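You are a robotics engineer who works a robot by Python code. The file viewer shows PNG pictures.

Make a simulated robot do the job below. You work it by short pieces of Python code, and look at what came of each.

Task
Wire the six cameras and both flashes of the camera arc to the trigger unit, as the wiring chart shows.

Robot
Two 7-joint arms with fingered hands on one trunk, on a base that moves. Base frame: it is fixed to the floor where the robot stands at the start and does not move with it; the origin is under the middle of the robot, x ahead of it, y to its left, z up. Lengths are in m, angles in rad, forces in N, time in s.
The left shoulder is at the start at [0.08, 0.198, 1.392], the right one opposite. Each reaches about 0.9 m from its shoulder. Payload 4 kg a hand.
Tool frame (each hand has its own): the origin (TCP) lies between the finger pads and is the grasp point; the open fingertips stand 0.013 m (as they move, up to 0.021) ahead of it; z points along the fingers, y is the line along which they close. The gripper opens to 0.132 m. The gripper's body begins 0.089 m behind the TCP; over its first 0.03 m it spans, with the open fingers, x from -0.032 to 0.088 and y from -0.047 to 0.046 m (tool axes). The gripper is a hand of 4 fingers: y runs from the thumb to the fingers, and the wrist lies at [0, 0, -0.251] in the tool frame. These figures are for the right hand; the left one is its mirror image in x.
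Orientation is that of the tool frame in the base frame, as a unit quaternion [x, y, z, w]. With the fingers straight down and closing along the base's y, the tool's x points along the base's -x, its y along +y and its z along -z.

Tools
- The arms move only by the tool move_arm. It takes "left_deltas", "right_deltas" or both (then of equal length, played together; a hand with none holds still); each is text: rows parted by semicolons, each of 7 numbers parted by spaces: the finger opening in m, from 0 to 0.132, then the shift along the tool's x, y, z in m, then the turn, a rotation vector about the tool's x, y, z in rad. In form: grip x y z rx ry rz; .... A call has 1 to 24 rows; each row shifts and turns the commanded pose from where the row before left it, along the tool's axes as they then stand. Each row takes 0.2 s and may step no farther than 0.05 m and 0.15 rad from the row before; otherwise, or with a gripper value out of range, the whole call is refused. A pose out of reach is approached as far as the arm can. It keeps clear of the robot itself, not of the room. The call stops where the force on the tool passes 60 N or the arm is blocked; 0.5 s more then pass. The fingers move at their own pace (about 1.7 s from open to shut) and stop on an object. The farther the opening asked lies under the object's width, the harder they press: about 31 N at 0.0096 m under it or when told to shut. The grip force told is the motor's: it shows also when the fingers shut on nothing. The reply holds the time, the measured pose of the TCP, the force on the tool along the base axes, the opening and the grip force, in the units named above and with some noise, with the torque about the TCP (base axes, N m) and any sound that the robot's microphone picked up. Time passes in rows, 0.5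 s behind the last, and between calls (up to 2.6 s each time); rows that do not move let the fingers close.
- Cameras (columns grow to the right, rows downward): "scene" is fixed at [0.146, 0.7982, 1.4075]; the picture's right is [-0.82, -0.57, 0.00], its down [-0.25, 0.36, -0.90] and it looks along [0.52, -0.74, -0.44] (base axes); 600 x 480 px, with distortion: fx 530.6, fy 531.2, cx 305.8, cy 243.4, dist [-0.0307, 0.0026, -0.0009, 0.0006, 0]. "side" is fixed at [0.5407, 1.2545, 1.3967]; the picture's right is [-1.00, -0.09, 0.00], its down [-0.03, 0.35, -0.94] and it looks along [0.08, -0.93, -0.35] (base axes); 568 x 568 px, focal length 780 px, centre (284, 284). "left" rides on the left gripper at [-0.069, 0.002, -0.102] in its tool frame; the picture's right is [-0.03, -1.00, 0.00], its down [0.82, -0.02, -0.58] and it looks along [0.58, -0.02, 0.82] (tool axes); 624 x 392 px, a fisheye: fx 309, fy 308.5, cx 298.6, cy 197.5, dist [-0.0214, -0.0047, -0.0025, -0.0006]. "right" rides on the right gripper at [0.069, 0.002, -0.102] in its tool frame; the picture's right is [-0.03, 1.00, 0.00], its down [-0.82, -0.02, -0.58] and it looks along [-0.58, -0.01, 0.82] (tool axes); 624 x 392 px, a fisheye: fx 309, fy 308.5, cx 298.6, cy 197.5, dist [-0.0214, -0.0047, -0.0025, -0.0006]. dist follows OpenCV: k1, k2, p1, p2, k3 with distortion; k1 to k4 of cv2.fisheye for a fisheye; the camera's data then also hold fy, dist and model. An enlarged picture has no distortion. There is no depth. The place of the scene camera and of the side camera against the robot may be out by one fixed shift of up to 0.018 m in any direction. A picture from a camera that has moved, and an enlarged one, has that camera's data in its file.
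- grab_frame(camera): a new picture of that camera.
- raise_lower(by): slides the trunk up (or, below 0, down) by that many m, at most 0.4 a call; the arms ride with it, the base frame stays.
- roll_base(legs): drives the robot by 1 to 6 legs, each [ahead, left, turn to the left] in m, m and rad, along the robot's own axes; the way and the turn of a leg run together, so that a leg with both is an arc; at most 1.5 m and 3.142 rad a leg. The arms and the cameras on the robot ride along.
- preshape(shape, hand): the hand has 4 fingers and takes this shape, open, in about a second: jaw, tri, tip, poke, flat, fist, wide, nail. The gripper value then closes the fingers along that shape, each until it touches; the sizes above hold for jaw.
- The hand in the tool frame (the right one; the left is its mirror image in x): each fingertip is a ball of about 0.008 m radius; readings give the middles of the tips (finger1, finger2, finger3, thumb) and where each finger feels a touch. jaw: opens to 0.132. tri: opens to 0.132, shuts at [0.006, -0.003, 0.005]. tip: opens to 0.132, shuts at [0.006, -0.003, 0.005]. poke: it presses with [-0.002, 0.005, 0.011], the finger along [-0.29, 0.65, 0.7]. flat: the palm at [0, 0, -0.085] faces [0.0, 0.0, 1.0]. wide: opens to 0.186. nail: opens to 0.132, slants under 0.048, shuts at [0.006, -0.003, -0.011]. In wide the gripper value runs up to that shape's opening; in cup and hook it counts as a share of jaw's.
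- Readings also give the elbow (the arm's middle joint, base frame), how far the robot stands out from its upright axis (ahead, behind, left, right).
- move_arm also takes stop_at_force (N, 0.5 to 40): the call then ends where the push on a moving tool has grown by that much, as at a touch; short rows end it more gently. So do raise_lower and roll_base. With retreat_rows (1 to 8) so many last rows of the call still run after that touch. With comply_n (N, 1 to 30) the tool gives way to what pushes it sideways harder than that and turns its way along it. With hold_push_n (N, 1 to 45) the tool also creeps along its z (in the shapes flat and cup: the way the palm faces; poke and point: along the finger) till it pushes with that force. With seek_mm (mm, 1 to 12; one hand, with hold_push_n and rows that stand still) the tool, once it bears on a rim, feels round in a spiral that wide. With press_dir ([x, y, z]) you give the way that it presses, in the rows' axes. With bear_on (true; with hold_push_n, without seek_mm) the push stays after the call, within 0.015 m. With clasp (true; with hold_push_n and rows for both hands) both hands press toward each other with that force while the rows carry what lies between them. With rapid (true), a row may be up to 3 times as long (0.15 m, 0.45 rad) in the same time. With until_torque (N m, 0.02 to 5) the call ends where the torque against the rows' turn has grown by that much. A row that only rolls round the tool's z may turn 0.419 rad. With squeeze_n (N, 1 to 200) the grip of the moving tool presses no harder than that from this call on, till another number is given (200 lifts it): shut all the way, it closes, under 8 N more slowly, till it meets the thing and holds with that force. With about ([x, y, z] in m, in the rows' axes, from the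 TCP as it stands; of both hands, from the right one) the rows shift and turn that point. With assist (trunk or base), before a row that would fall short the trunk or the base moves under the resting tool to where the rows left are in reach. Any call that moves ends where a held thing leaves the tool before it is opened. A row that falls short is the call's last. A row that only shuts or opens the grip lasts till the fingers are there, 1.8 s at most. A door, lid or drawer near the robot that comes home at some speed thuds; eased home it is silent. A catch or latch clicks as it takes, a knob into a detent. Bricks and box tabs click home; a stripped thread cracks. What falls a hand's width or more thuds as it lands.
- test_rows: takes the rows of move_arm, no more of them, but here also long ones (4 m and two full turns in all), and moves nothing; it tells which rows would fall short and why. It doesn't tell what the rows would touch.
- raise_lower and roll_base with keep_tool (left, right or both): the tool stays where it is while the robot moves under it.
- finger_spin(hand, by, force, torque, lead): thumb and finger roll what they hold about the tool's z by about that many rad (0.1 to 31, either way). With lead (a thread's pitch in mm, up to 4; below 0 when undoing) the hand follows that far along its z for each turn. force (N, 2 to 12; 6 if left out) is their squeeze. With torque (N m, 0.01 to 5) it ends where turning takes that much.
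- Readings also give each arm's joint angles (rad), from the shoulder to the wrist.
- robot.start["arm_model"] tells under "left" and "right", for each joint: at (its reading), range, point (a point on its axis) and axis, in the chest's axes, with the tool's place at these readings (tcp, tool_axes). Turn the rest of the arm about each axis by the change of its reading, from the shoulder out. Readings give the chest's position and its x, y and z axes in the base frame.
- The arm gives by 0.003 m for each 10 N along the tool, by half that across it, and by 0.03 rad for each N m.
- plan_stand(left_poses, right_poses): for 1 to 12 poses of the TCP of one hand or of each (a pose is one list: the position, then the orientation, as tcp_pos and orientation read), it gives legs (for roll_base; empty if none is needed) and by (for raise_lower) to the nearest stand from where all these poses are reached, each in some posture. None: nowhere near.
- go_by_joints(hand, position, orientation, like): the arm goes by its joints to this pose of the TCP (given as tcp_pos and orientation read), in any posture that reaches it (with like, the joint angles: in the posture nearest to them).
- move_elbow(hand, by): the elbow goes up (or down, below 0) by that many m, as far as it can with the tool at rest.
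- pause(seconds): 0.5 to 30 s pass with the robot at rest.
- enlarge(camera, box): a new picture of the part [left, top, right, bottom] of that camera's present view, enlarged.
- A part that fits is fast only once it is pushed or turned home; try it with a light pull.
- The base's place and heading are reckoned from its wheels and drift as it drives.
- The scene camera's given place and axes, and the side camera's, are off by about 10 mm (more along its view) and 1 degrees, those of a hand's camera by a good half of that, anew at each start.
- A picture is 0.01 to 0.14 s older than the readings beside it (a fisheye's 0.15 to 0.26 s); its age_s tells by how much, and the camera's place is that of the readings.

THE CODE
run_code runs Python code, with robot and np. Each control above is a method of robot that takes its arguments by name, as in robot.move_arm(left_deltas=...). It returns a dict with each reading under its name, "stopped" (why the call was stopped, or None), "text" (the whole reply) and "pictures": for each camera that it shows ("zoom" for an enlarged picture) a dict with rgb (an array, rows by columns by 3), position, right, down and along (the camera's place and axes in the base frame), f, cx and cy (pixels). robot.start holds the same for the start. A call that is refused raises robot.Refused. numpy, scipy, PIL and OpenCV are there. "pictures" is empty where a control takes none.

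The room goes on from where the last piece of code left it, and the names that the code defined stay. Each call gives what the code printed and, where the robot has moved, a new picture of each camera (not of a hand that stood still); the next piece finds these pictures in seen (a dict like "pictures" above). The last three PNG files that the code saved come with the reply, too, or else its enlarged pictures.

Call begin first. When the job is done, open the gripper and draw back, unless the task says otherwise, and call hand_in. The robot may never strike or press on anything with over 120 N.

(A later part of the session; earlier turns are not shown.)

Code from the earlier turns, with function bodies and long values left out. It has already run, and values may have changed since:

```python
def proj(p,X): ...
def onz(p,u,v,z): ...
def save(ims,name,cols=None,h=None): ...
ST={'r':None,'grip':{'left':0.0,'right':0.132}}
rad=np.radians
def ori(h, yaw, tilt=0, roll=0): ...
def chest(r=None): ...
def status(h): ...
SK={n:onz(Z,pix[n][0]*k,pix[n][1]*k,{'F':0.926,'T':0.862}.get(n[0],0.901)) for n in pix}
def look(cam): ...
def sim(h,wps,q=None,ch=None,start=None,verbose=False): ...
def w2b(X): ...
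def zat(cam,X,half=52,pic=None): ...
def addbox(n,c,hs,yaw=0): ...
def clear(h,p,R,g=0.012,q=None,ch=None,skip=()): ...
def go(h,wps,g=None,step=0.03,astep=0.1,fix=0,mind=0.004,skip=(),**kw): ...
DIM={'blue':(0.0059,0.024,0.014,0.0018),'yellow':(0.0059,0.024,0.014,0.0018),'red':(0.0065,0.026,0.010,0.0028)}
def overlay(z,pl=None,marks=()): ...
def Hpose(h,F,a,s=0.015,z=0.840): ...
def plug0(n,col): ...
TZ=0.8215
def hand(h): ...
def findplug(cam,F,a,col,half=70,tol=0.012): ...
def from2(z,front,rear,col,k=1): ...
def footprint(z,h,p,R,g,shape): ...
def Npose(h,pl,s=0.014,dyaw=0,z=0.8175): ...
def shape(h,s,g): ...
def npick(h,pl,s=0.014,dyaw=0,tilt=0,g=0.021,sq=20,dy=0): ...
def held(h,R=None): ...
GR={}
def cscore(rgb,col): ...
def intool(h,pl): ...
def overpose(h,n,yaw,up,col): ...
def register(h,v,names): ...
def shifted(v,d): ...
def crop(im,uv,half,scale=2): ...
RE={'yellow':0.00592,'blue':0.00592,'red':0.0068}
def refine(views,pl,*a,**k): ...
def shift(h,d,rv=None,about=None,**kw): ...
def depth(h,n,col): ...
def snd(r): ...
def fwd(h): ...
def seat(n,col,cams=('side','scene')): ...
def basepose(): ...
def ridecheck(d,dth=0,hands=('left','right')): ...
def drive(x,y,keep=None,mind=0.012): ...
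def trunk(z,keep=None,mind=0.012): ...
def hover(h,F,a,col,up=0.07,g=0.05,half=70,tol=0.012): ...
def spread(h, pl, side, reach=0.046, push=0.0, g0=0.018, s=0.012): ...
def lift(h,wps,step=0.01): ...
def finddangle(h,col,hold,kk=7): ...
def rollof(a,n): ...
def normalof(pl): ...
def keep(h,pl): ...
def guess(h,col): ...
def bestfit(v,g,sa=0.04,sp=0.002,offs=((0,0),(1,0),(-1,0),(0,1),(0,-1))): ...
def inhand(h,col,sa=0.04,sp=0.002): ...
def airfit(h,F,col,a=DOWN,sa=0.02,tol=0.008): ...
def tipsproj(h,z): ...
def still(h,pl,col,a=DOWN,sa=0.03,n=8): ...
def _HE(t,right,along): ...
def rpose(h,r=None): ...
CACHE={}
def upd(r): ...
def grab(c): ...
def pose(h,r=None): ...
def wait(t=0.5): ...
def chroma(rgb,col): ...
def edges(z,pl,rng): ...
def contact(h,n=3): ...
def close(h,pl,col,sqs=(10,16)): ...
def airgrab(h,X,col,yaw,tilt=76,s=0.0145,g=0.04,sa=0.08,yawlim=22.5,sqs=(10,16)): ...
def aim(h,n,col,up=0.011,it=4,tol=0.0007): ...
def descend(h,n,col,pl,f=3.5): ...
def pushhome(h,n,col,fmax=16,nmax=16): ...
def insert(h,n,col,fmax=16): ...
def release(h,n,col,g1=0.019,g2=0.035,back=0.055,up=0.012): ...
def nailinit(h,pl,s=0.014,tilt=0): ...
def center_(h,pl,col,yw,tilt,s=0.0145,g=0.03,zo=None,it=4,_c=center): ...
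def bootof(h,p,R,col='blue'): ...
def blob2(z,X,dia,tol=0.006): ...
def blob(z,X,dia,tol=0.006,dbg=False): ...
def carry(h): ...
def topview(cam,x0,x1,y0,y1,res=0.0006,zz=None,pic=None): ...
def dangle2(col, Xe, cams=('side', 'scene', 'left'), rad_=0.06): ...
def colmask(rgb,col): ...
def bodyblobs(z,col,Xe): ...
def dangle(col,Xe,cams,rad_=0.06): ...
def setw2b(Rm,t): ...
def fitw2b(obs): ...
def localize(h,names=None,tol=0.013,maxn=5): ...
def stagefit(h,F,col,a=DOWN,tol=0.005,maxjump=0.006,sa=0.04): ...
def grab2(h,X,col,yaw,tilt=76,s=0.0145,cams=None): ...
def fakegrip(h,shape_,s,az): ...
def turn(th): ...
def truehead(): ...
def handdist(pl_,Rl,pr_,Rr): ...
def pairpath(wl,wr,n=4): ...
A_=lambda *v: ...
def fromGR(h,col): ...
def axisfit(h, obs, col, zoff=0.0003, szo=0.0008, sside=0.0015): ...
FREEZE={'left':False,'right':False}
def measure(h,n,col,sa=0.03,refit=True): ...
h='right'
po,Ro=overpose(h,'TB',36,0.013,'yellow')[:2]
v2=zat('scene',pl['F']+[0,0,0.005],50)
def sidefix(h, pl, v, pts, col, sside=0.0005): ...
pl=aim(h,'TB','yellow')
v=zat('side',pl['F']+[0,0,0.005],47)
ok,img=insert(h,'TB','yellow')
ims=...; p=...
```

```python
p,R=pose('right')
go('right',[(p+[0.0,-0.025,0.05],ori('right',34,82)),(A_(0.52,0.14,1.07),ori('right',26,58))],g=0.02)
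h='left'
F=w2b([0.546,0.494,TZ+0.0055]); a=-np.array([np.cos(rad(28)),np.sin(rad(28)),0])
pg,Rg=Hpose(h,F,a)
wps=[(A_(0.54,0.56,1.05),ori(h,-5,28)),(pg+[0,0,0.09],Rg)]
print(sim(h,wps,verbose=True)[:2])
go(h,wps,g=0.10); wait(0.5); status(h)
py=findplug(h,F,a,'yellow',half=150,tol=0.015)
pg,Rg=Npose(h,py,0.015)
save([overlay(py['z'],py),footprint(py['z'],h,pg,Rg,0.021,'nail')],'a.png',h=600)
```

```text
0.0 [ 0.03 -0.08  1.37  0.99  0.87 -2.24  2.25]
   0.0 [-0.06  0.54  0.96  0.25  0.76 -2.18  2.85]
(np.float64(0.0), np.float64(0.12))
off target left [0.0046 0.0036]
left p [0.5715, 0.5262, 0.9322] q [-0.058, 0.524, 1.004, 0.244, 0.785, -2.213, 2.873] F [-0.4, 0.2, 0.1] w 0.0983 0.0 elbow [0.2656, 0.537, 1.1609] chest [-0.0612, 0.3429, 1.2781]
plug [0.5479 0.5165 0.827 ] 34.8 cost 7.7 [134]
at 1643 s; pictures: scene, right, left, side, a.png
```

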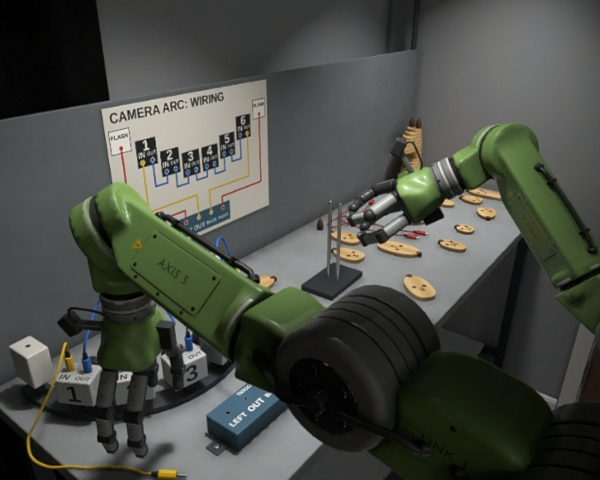

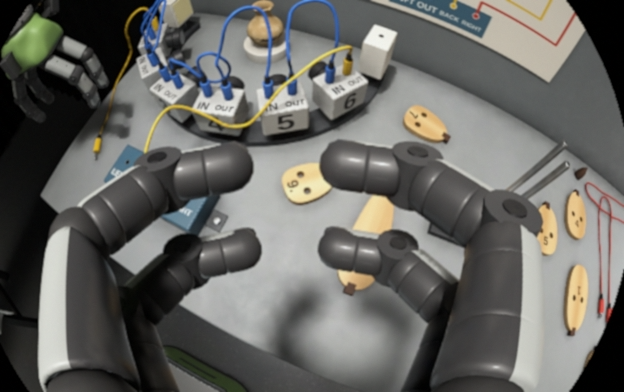

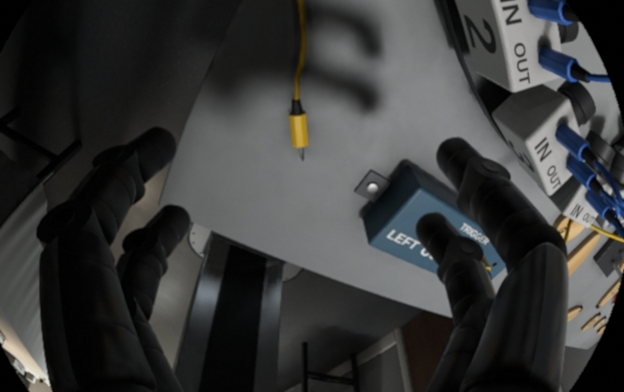

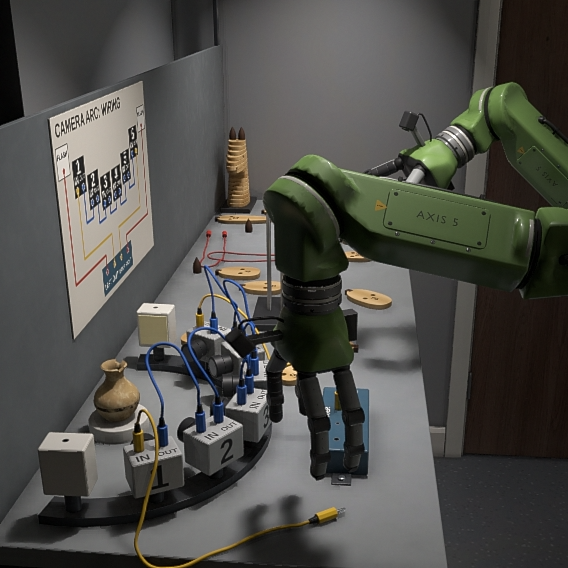

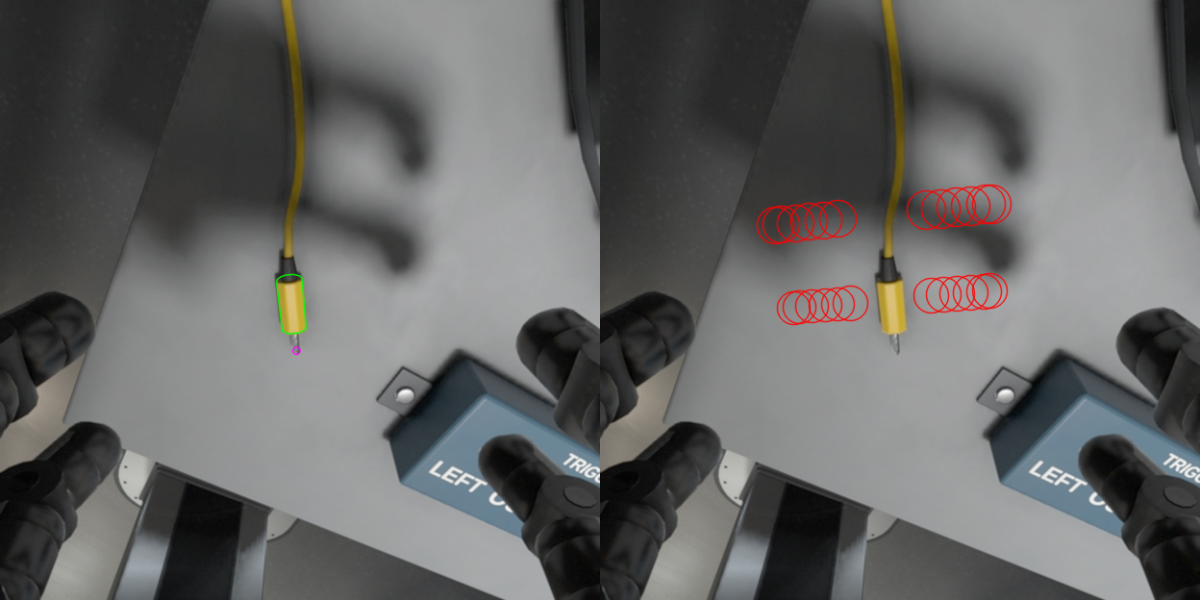

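```python
drive(-0.05,0.285,keep='left')
py=hover(h,py['F'],py['a'],'yellow',up=0.06,g=0.09,half=70,tol=0.008); status(h)
npick(h,py,s=0.0145)
print(held(h))
img=nailinit(h,py,0.0145)
cp,cR=chest()
for yaw in (-22,-28,-36,-44):
    ps,Rs=overpose(h,'TO',yaw,-0.0138,'yellow')[:2]
    w=sim(h,[(A_(0.55,0.47,0.98),ori(h,-25,45)),(ps+[0,0,0.06],Rs),(ps,Rs)]); q=w[2][-1]
    print(yaw,clear(h,ps,Rs,0.003,q=q),clear(h,ps,Rs,0.02,q=q,skip=('trig',)),round(float(w[0]),3),q.round(2),(ps+Rs@[0,0,-0.25]).round(3))
save([img],'a.png',h=450)
```

```text
base [-0.0554, 0.2865, 0.03] None
plug [0.5479 0.5164 0.827 ] 35.2 cost 18.1 [353]
left p [0.5745, 0.5373, 0.9013] q [0.058, 0.466, 0.962, 0.3, 0.737, -2.142, 2.829] F [0.4, -0.2, -0.2] w 0.0853 0.1 elbow [0.266, 0.5074, 1.1399] chest [-0.0498, 0.2874, 1.2815]
at [0.5734 0.5353 0.8231] want [0.5745 0.5351 0.8175]
down [0.5732 0.5355 0.8171] [-0.8, -0.7, 3.7] [[-0.0188, 0.0162, -0.003], [0.0188, 0.0149, -0.0029], [0.0186, -0.016, -0.0032], None]
left w 0.0027 f 4.8 tips [[0.0179, 0.0126, -0.011], [0.018, -0.0123, -0.0107]] touch [[-0.0178, 0.0064, -0.0029], [0.018, 0.0061, -0.0107], [0.0197, -0.0056, -0.011], [-0.018, -0.0081, -0.0029]] F [-0.39, 0.42, 3.47]
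left w 0.0024 f 4.7 tips [[0.0179, 0.0126, -0.011], [0.018, -0.0123, -0.0107]] touch [None, [0.0178, 0.0056, -0.0107], [0.0191, -0.0062, -0.0111], None] F [0.0, -0.2, 1.0]
left w 0.0009 f 20.1 tips [[0.019, 0.0113, -0.0124], [0.018, -0.0112, -0.0123]] touch [None, [0.0172, 0.0062, -0.0122], [0.0189, -0.006, -0.0118], None] F [-0.15, -0.11, -0.1]
True
left F [0.5493 0.5155 0.8524] tilt 94.1 a [-0.809 -0.583  0.072] roll 0 cost 18.3 [120] | s 14.6 off [-0.  -0.3 -0.1] at [ 0.997 -0.011 -0.071]
   good 106
-22 (0.0023, 'plugTB', 3) (0.0016, 'plugTB', 3) 0.0 [-0.11 -0.07 -0.03  1.56  2.2  -0.41 -0.44] [0.327 0.464 0.873]
-28 (0.0035, 'trig', 24) (0.0045, 'plugTB', 2) 0.0 [-0.04 -0.09  0.08  1.47  2.08 -0.6  -0.22] [0.338 0.486 0.873]
-36 (0.0044, 'trig', 23) (0.0084, 'plugTB', 2) 0.0 [ 0.05 -0.08  0.18  1.34  2.05 -0.86 -0.06] [0.355 0.515 0.873]
-44 (0.0044, 'trig', 22) (0.0122, 'plugTB', 1) 0.0 [ 0.12 -0.03  0.24  1.21  2.07 -1.1   0.04] [0.377 0.54  0.873]
at 1660 s; pictures: scene, right, left, side, a.png
```

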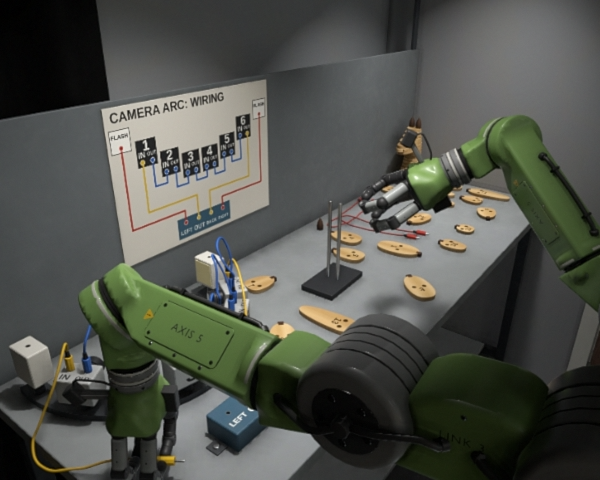

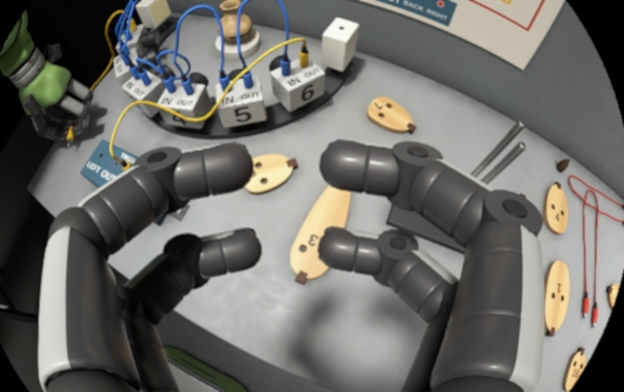

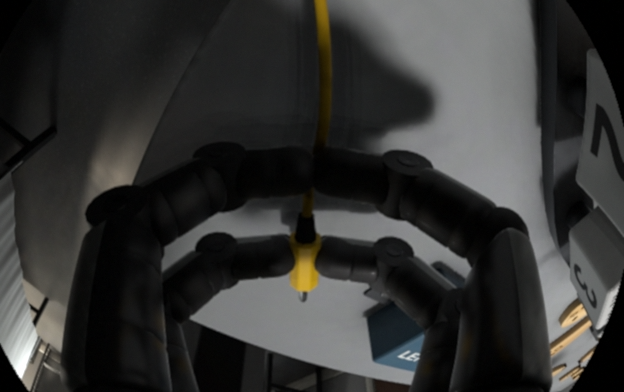

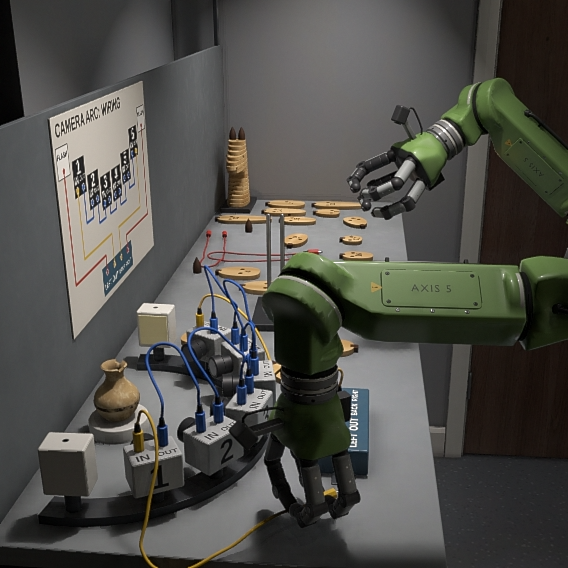

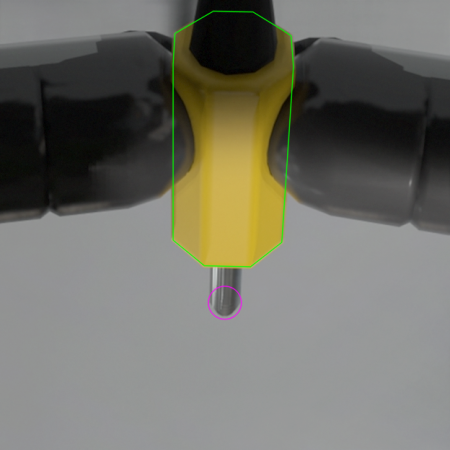

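```python
p,R=pose(h)
po,Ro=overpose(h,'TO',-38,0.013,'yellow')[:2]
wps=[(p+[0.0,-0.005,0.06],ori(h,25,8)),(A_(0.565,0.48,0.975),ori(h,-12,38)),(A_(0.555,0.42,0.975),ori(h,-32,68)),(po+[-0.006,0.005,0.035],Ro)]
print(sim(h,wps+[(po,Ro)],verbose=True)[:2])
lift(h,wps,step=0.012)
wait(0.5); print(localize(h,tol=0.009)); pl=inhand(h,'yellow'); keep(h,pl)
po,Ro=overpose(h,'TO',-38,0.013,'yellow')[:2]
lift(h,[(po+[0,0,0.003],Ro)],step=0.008)
pl=aim(h,'TO','yellow'); hand(h)
v=zat('side',pl['F']+[0,0,0.005],47); v2=zat('scene',pl['F']+[0,0,0.005],50)
save([overlay(pl['z'],pl),overlay(v,pl,[SK['TO']]),overlay(v2,pl,[SK['TO']])],'a.png',h=600)
```

```text
0.0 [ 0.02  0.29  1.05  0.47  0.64 -2.06  2.64]
   0.0 [ 0.03 -0.26  1.21  1.16  0.71 -1.76  1.88]
   0.0 [ 0.13 -0.37  0.83  1.5   1.12 -1.22  1.12]
   0.0 [ 0.08 -0.19  0.35  1.47  1.86 -0.91  0.23]
   0.0 [ 0.07 -0.12  0.25  1.39  1.96 -0.9   0.08]
(np.float64(0.0), np.float64(0.2))
left w 0.0009 f 20.0 tips [[0.0185, 0.0102, -0.0123], [0.018, -0.0112, -0.0123]] touch [None, [0.0186, 0.0063, -0.0125], [0.0174, -0.0061, -0.0112], None] F [0.7, 0.5, 0.0]
localize ['FR', 'TO'] shift mm [-3.6  4.2  0. ] rot -0.04 res 2.18 total rot 1.78
True
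left F [0.5439 0.3791 0.9185] tilt 0.8 a [ 0.012 -0.007 -1.   ] roll 38 cost 20.2 [107] | s 14.7 off [ 0.  -0.4  0.3] at [ 0.998 -0.007 -0.057]
   good 91
left w 0.0009 f 19.9 tips [[0.0185, 0.0102, -0.0123], [0.018, -0.0112, -0.0123]] touch [None, [0.0181, 0.006, -0.0117], [0.0174, -0.0057, -0.0127], None] F [0.2, -0.1, -0.8]
left F [0.5468 0.3773 0.8875] tilt 0.6 a [ 0.01  0.   -1.  ] roll 38 cost 21.1 [95] | s 15.0 off [ 0.  -0.4  0.3] at [ 0.999 -0.005 -0.047]
  reg [-2.   0.6 -1.4] tip-socket mm [-0.3  0.7 14.8] tilt 0.6
  reg [-1.2  0.9 -1.1] tip-socket mm [ 0.   1.6 11.2] tilt 0.6
  reg [-0.4  1.5 -0.9] tip-socket mm [-0.6 -0.7 11.2] tilt 0.5
  reg [-0.4  1.4 -0.9] tip-socket mm [-0.7 -0.7 11.2] tilt 0.5
left w 0.0009 f 19.7 tips [[0.0185, 0.0102, -0.0123], [0.018, -0.0112, -0.0123]] touch [None, [0.0178, 0.0061, -0.0121], [0.0183, -0.0063, -0.0119], None] F [0.18, -0.03, 0.14]
at 1686 s; pictures: scene, left, side, a.png
```

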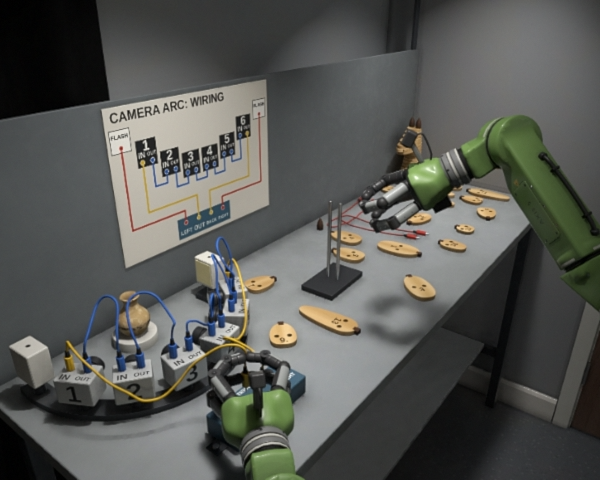

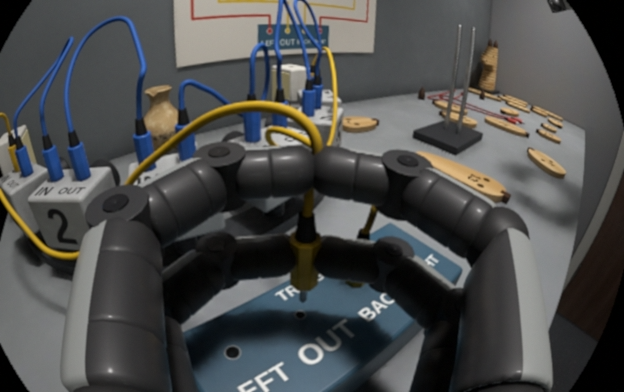

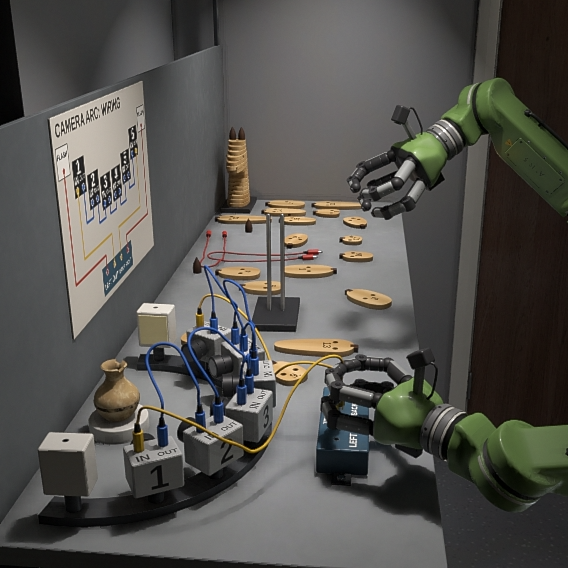

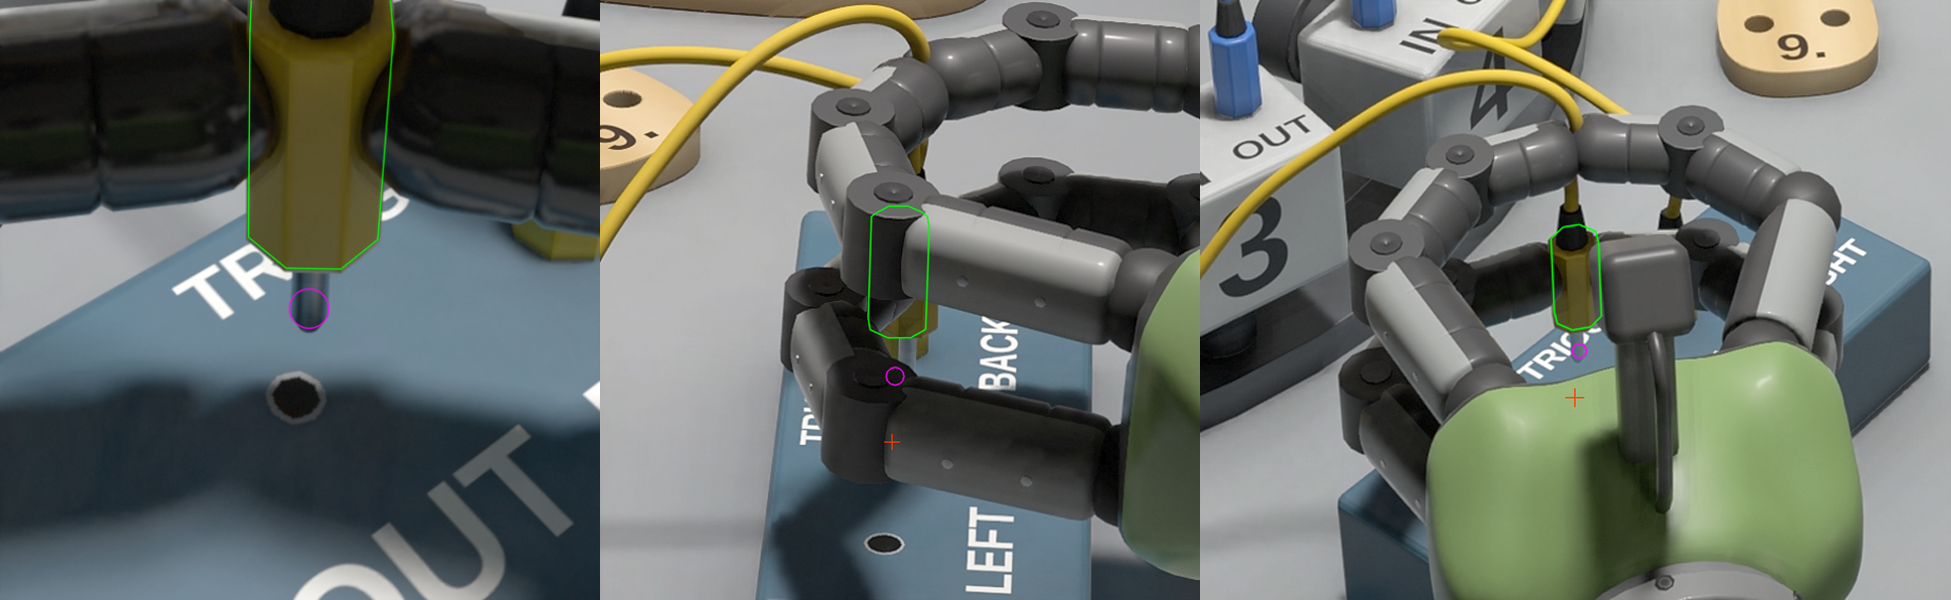

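```python
Ft,at=GR[h]; GR[h]=(Ft+[-0.0019,0,-0.0016],at); FREEZE[h]=True
ok,img=insert(h,'TO','yellow')
print(ok); hand(h)
ims=[img,zat(h,SK['TO']+[0,0,0.01],60)]
if ok:
    p,R=pose(h); print(clear(h,p,R,0.019))
    release(h,'TO','yellow',g1=0.02,g2=0.02,back=0.035,up=0.014); FREEZE[h]=False
    ims+=[zat(h,SK['TO']+[0,0,0.01],60)]+seat('TO','yellow',('side',))
save(ims,'a.png',h=400)
```

```text
reg [-0.4  1.4 -0.9] tip-socket mm [-2.   0.3 13.1] tilt 0.5
  reg [-1.4  1.  -1.2] tip-socket mm [ 0.4 -0.  11. ] tilt 0.6
STOPPED stopped in row 15 (left hand): the force on the tool changed by as much as was asked; the commanded pose now lies on the row's line, as far along as the tool got
  tip [ 0.7 -0.9 -8. ] F [1.1, -0.3, -1.5] []
  push [(np.float64(0.2), ''), (np.float64(2.6), ''), (np.float64(3.9), ''), (np.float64(6.4), ''), (np.float64(6.7), ''), (np.float64(8.1), ''), (np.float64(10.0), ''), (np.float64(8.2), 'snap'), (np.float64(8.2), ''), (np.float64(10.3), '')] tip [ -0.5  -1.  -15.4] F [ 0.54 -1.42 10.29]
  back [np.float64(4.8), np.float64(2.3), np.float64(0.6), np.float64(0.2), np.float64(-3.1)] tip [ -0.6  -0.9 -15.7] []
left w 0.0006 f 19.9 tips [[0.0185, 0.0102, -0.0123], [0.018, -0.0112, -0.0123]] touch [None, [0.0176, 0.0063, -0.0122], [0.0181, -0.0064, -0.0122], None] F [2.29, -1.7, -3.07]
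True
left w 0.0006 f 20.1 tips [[0.0185, 0.0102, -0.0123], [0.018, -0.0112, -0.0123]] touch [None, [0.0177, 0.006, -0.0114], [0.0186, -0.0066, -0.012], None] F [1.3, -0.9, -2.7]
(0.0026, 'trig', 22)
  released [-0.5, 0.6, 0.0] []
at 1709 s; pictures: scene, left, side, a.png
```

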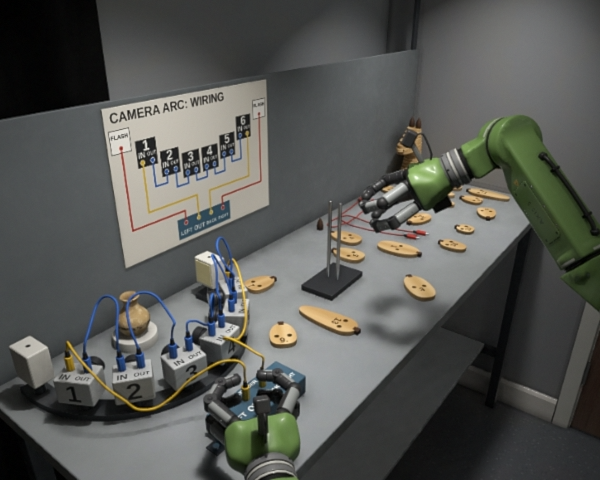

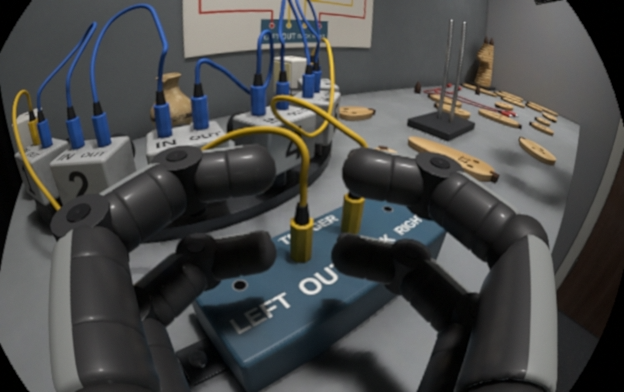

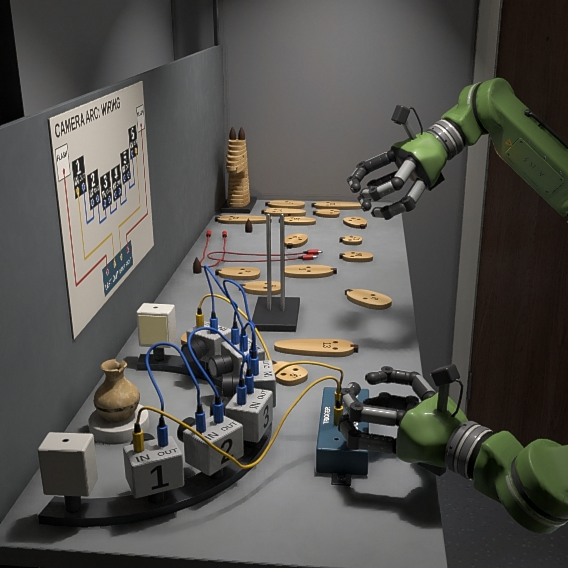

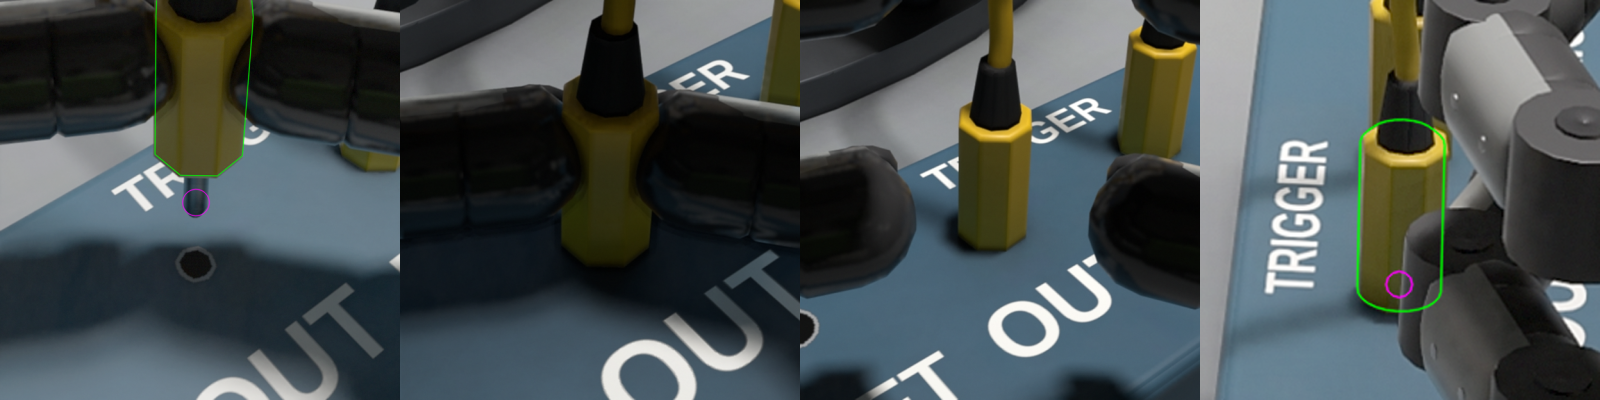

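```python
addbox('cabY',[0.58,0.355,0.90],[0.03,0.04,0.03])
p,R=pose('left')
go('left',[(p+[0.0,0.025,0.05],ori('left',-34,82)),(A_(0.52,0.47,1.09),ori('left',-24,56))],g=0.02)
shape('left','jaw',0.09)
trunk(1.34)
status('left'); status('right')
drive(-0.03,-0.49)
drive(0.10,-0.485)
status('left'); status('right'); print([l for l in ST['r']['text'].split('\n') if 'stands out' in l], truehead())
for n in ('R1a','R1b','R2a','R2b'): print(n,plug0(n,'red'))
```

```text
chest [-0.0531, 0.2867, 1.3406] None
left p [0.5199, 0.468, 1.149] q [0.178, -0.536, 1.382, 1.461, 1.047, -1.737, 1.649] F [0.7, 0.5, 0.6] w 0.0888 0.0 elbow [0.0817, 0.5, 1.1125] chest [-0.0531, 0.2867, 1.3406]
right p [0.5294, 0.0851, 1.1285] q [0.356, -0.483, 1.251, 1.494, 1.189, -1.74, 1.525] F [-0.2, 0.6, -0.1] w 0.0209 0.2 elbow [0.0925, 0.0725, 1.096] chest [-0.0531, 0.2867, 1.3406]
base [-0.0311, -0.4835, 0.043] None
base [0.0954, -0.4829, 0.035] None
left p [0.6705, -0.3026, 1.1501] q [0.176, -0.538, 1.384, 1.463, 1.047, -1.737, 1.649] F [0.2, -0.5, 1.0] w 0.0888 0.1 elbow [0.2322, -0.271, 1.1103] chest [0.1001, -0.4849, 1.3392]
right p [0.683, -0.6834, 1.1294] q [0.354, -0.485, 1.253, 1.497, 1.187, -1.74, 1.527] F [-0.3, -0.1, 0.1] w 0.0209 0.1 elbow [0.2427, -0.6971, 1.0942] chest [0.1001, -0.4849, 1.3392]
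['stands out: [0.63, 0.275, 0.313, 0.366]'] 0.003981590731421118
R1a (array([ 0.6294, -0.362 ,  0.828 ]), array([-0.9759, -0.2181,  0.    ]))
R1b (array([ 0.6218, -0.3994,  0.828 ]), array([-0.9804, -0.1969,  0.    ]))
R2a (array([ 0.9062, -0.5219,  0.828 ]), array([ 0.1264, -0.992 ,  0.    ]))
R2b (array([ 0.8667, -0.5208,  0.828 ]), array([ 0.165 , -0.9863,  0.    ]))
at 1721 s; pictures: scene, right, left, side
```

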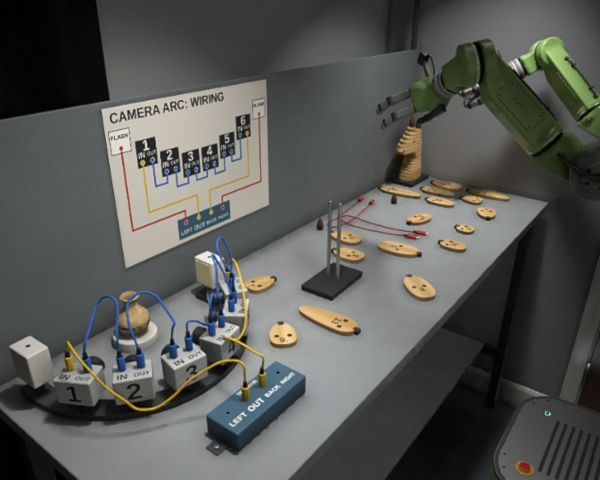

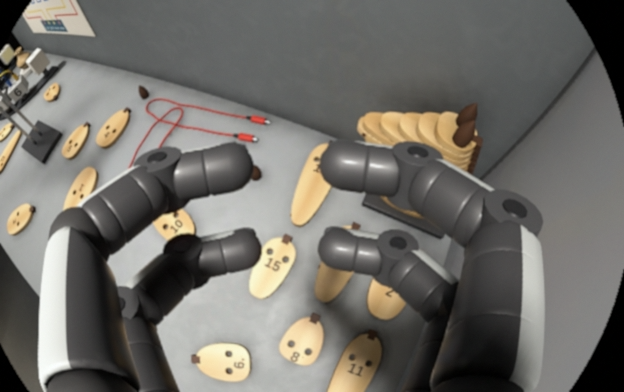

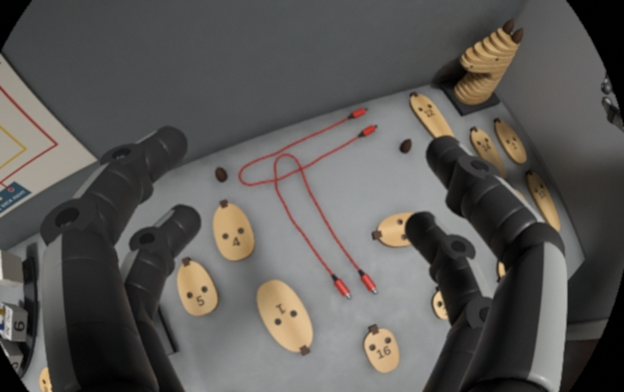

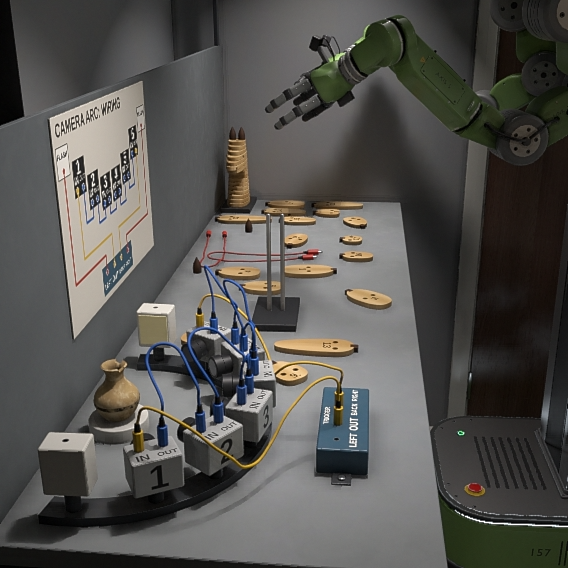

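```python
h='left'
vv=look('left'); Fa=onz(vv,348,294,TZ+0.0065); Fb=onz(vv,373,289,TZ+0.0065); print(Fa,Fb)
ab=plug0('R1b','red')[1]
pg,Rg=Hpose(h,Fb,ab)
wps=[(A_(0.66,-0.37,1.04),ori(h,-8,25)),(pg+[0,0,0.07],Rg)]
print(sim(h,wps,verbose=True)[:2])
go(h,wps,g=0.10); wait(0.5); status(h)
z=zat(h,Fb-ab*0.03,160); z2=zat(h,Fb-ab*0.012,52)
save([z,z2],'a.png',h=700); print(z2['rgb'].shape)
```

```text
[ 0.6291 -0.3616  0.828 ] [ 0.6204 -0.3972  0.828 ]
   0.0 [-0.22 -0.27  1.32  1.12  0.73 -2.15  2.36]
   0.0 [-0.25  0.1   1.15  0.46  0.73 -2.12  2.72]
(np.float64(0.0), np.float64(0.12))
left p [0.6508, -0.39, 0.9107] q [-0.25, 0.068, 1.215, 0.431, 0.733, -2.124, 2.714] F [0.1, -0.2, 0.5] w 0.1 0.0 elbow [0.3501, -0.3253, 1.1543] chest [0.0997, -0.485, 1.3353]
(624, 624, 3)
at 1726 s; pictures: scene, left, side, a.png
```

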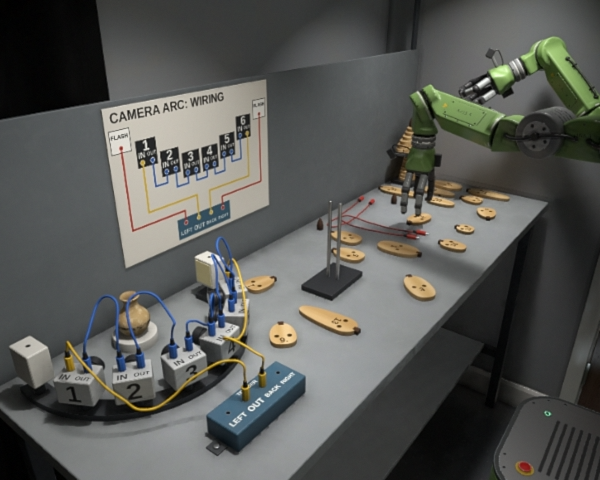

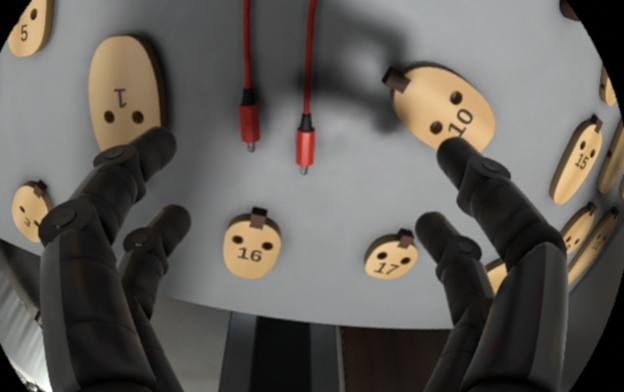

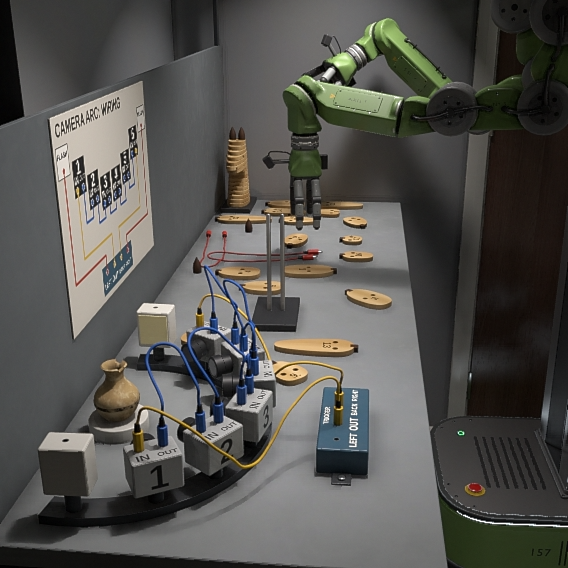

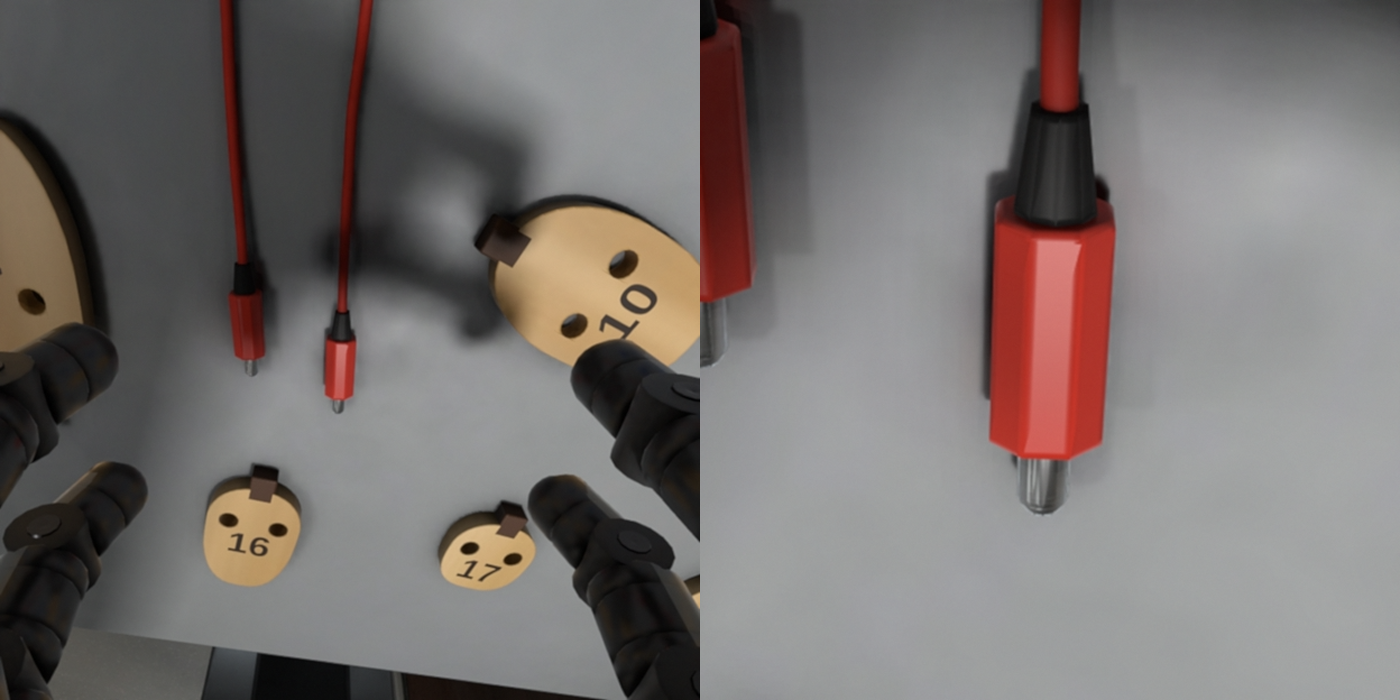

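```python
k=624/700
def P2(u,v,zz): return onz(z2,(u-700)*k,v*k,zz)
r_=0.0065
for it in range(3):
    w=np.linalg.norm(P2(992,330,TZ+r_*1.3)-P2(1109,330,TZ+r_*1.3)); r_=w/2
Lr=np.linalg.norm(P2(1046,458,TZ+2*r_)-P2(1055,227,TZ+2*r_))
print('across flats',w,'len',Lr,'pin dia',np.linalg.norm(P2(1019,480,TZ+r_)-P2(1071,480,TZ+r_)),'pin end',np.linalg.norm((P2(1043,514,TZ+r_)-P2(1046,458,TZ+2*r_))[:2]),'facet',np.linalg.norm(P2(1034,330,TZ+2*r_)-P2(1078,330,TZ+2*r_)),'boot',np.linalg.norm((P2(1061,108,TZ+r_+0.003)-P2(1055,227,TZ+2*r_))[:2]))
F1,a1=from2(z2,(1046-700,440),(1055-700,225),'red',k)
pb=findplug(h,F1,a1,'red',tol=0.005,half=52)
save([overlay(pb['z'],pb)],'a.png',h=700)
```

```text
across flats 0.011385067987000832 len 0.02432678164934049 pin dia 0.00536698657184777 pin end 0.00990715101111604 facet 0.004184226462240112 boot 0.010262469863365868
plug [ 0.6254 -0.3968  0.828 ] 11.2 cost 32.6 [253]
at 1726 s; pictures: a.png
```

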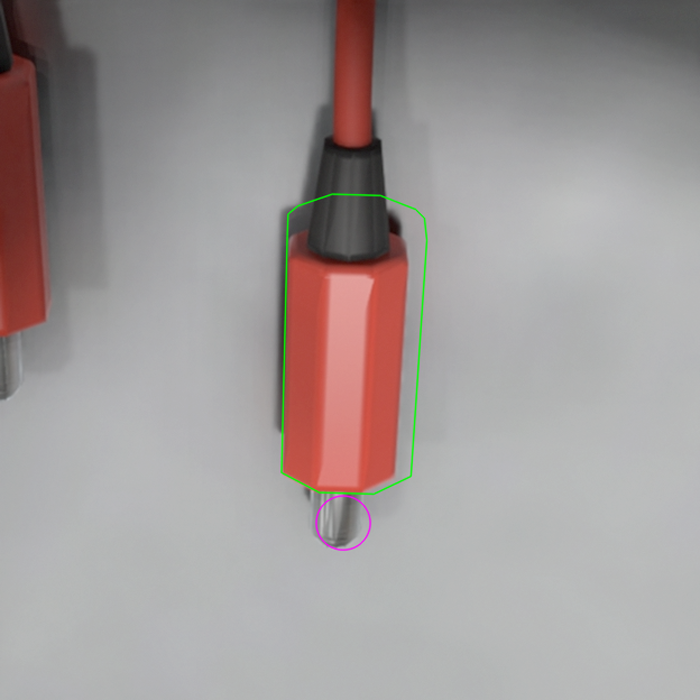

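```python
DIM['red']=(0.00555,0.024,0.0085,0.0027); RE['red']=0.0057
try: CACHE.clear()
except Exception as e: print(e)
pb=findplug(h,pb['F']*[1,1,0]+[0,0,TZ+0.00555],pb['a'],'red',tol=0.005,half=52)
i0=overlay(pb['z'],pb)
side=np.cross([0,0,1.],pb['a']); side*=np.sign(side[1]); print(side)
F,a=spread(h,pb,side,reach=0.049)
pb=hover(h,F,a,'red',up=0.06,g=0.09,half=140,tol=0.006)
pg,Rg=Npose(h,pb,0.015)
save([i0,footprint(pb['z'],h,pg,Rg,0.021,'nail')],'a.png',h=600)
```

```text
plug [ 0.6243 -0.3964  0.8271] 11.8 cost 9.4 [219]
[-0.2045  0.9789 -0.    ]
at [ 0.0006  0.0033 -0.001 ]
STOPPED stopped in row 10 (left hand): the force on the tool changed by as much as was asked; the commanded pose now lies on the row's line, as far along as the tool got
touch z 0.8344074714635227
left w 0.0497 f 0.1 tips [[0.0177, 0.0332, 0.0052], [0.018, -0.0321, 0.0048]] touch None F [0.2, -0.2, -0.3]
plug [ 0.622  -0.3967  0.8271] 11.2 cost 7.4 [156]
at 1738 s; pictures: scene, left, side, a.png
```

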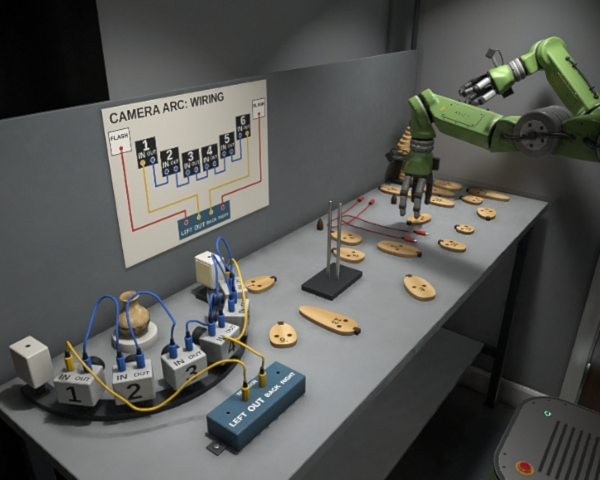

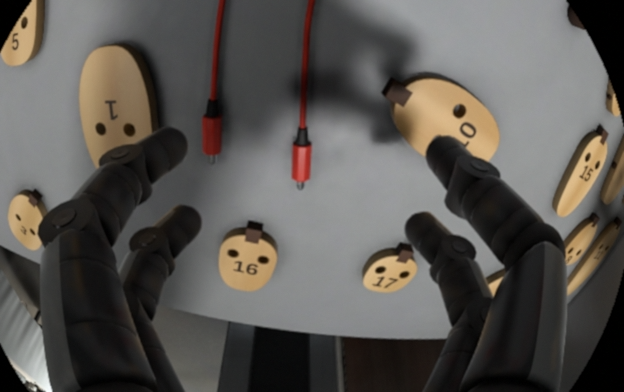

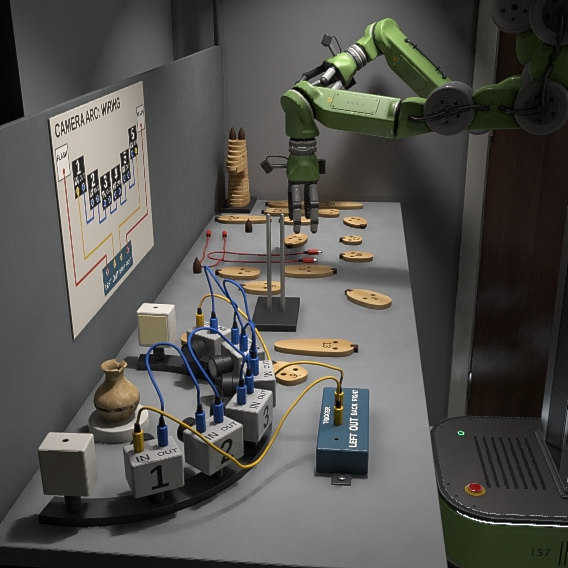

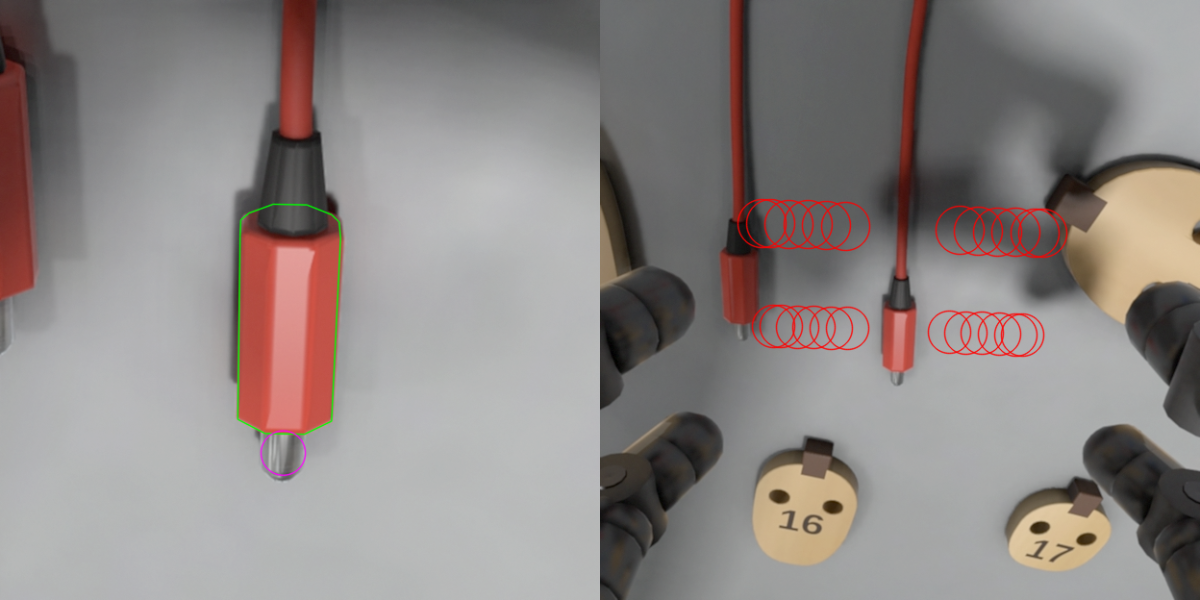

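```python
DIM['red']=(0.00555,0.024,0.009,0.0027)
pb=findplug(h,pb['F'],pb['a'],'red',tol=0.005)
npick(h,pb,s=0.015,g=0.019)
print(held(h))
img=nailinit(h,pb,0.015)
save([img],'a.png',h=450)
```

```text
plug [ 0.6219 -0.3969  0.8271] 11.5 cost 20.4 [381]
at [ 0.6533 -0.3894  0.8253] want [ 0.6542 -0.3903  0.8175]
down [ 0.6527 -0.3909  0.8156] [0.1, 1.7, 3.7] [[-0.0185, 0.0159, -0.0025], [0.0178, 0.0157, -0.0024], [0.0188, -0.0169, -0.0029], None]
left w 0.0028 f 5.0 tips [[0.018, 0.0121, -0.0118], [0.0183, -0.0117, -0.0118]] touch [[-0.0173, 0.0061, -0.0032], [0.0193, 0.0062, -0.0111], [0.0177, -0.0058, -0.0114], [-0.0168, -0.0061, -0.0028]] F [-0.39, 0.22, 3.23]
left w 0.0024 f 4.6 tips [[0.018, 0.0121, -0.0118], [0.0183, -0.0117, -0.0118]] touch [None, [0.0188, 0.0064, -0.0107], [0.0184, -0.0061, -0.0116], None] F [0.2, 0.0, -0.7]
left w 0.0011 f 20.4 tips [[0.0183, 0.0109, -0.0118], [0.0185, -0.0117, -0.012]] touch [None, [0.0191, 0.0057, -0.0117], [0.0179, -0.0062, -0.0124], None] F [0.1, 0.21, 0.19]
True
left F [ 0.6225 -0.3977  0.8524] tilt 93.7 a [-0.982 -0.18   0.064] roll 2 cost 24.8 [116] | s 13.0 off [ 0.  -0.3  0.4] at [ 0.998  0.019 -0.063]
   good 99
at 1752 s; pictures: scene, left, side, a.png
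```

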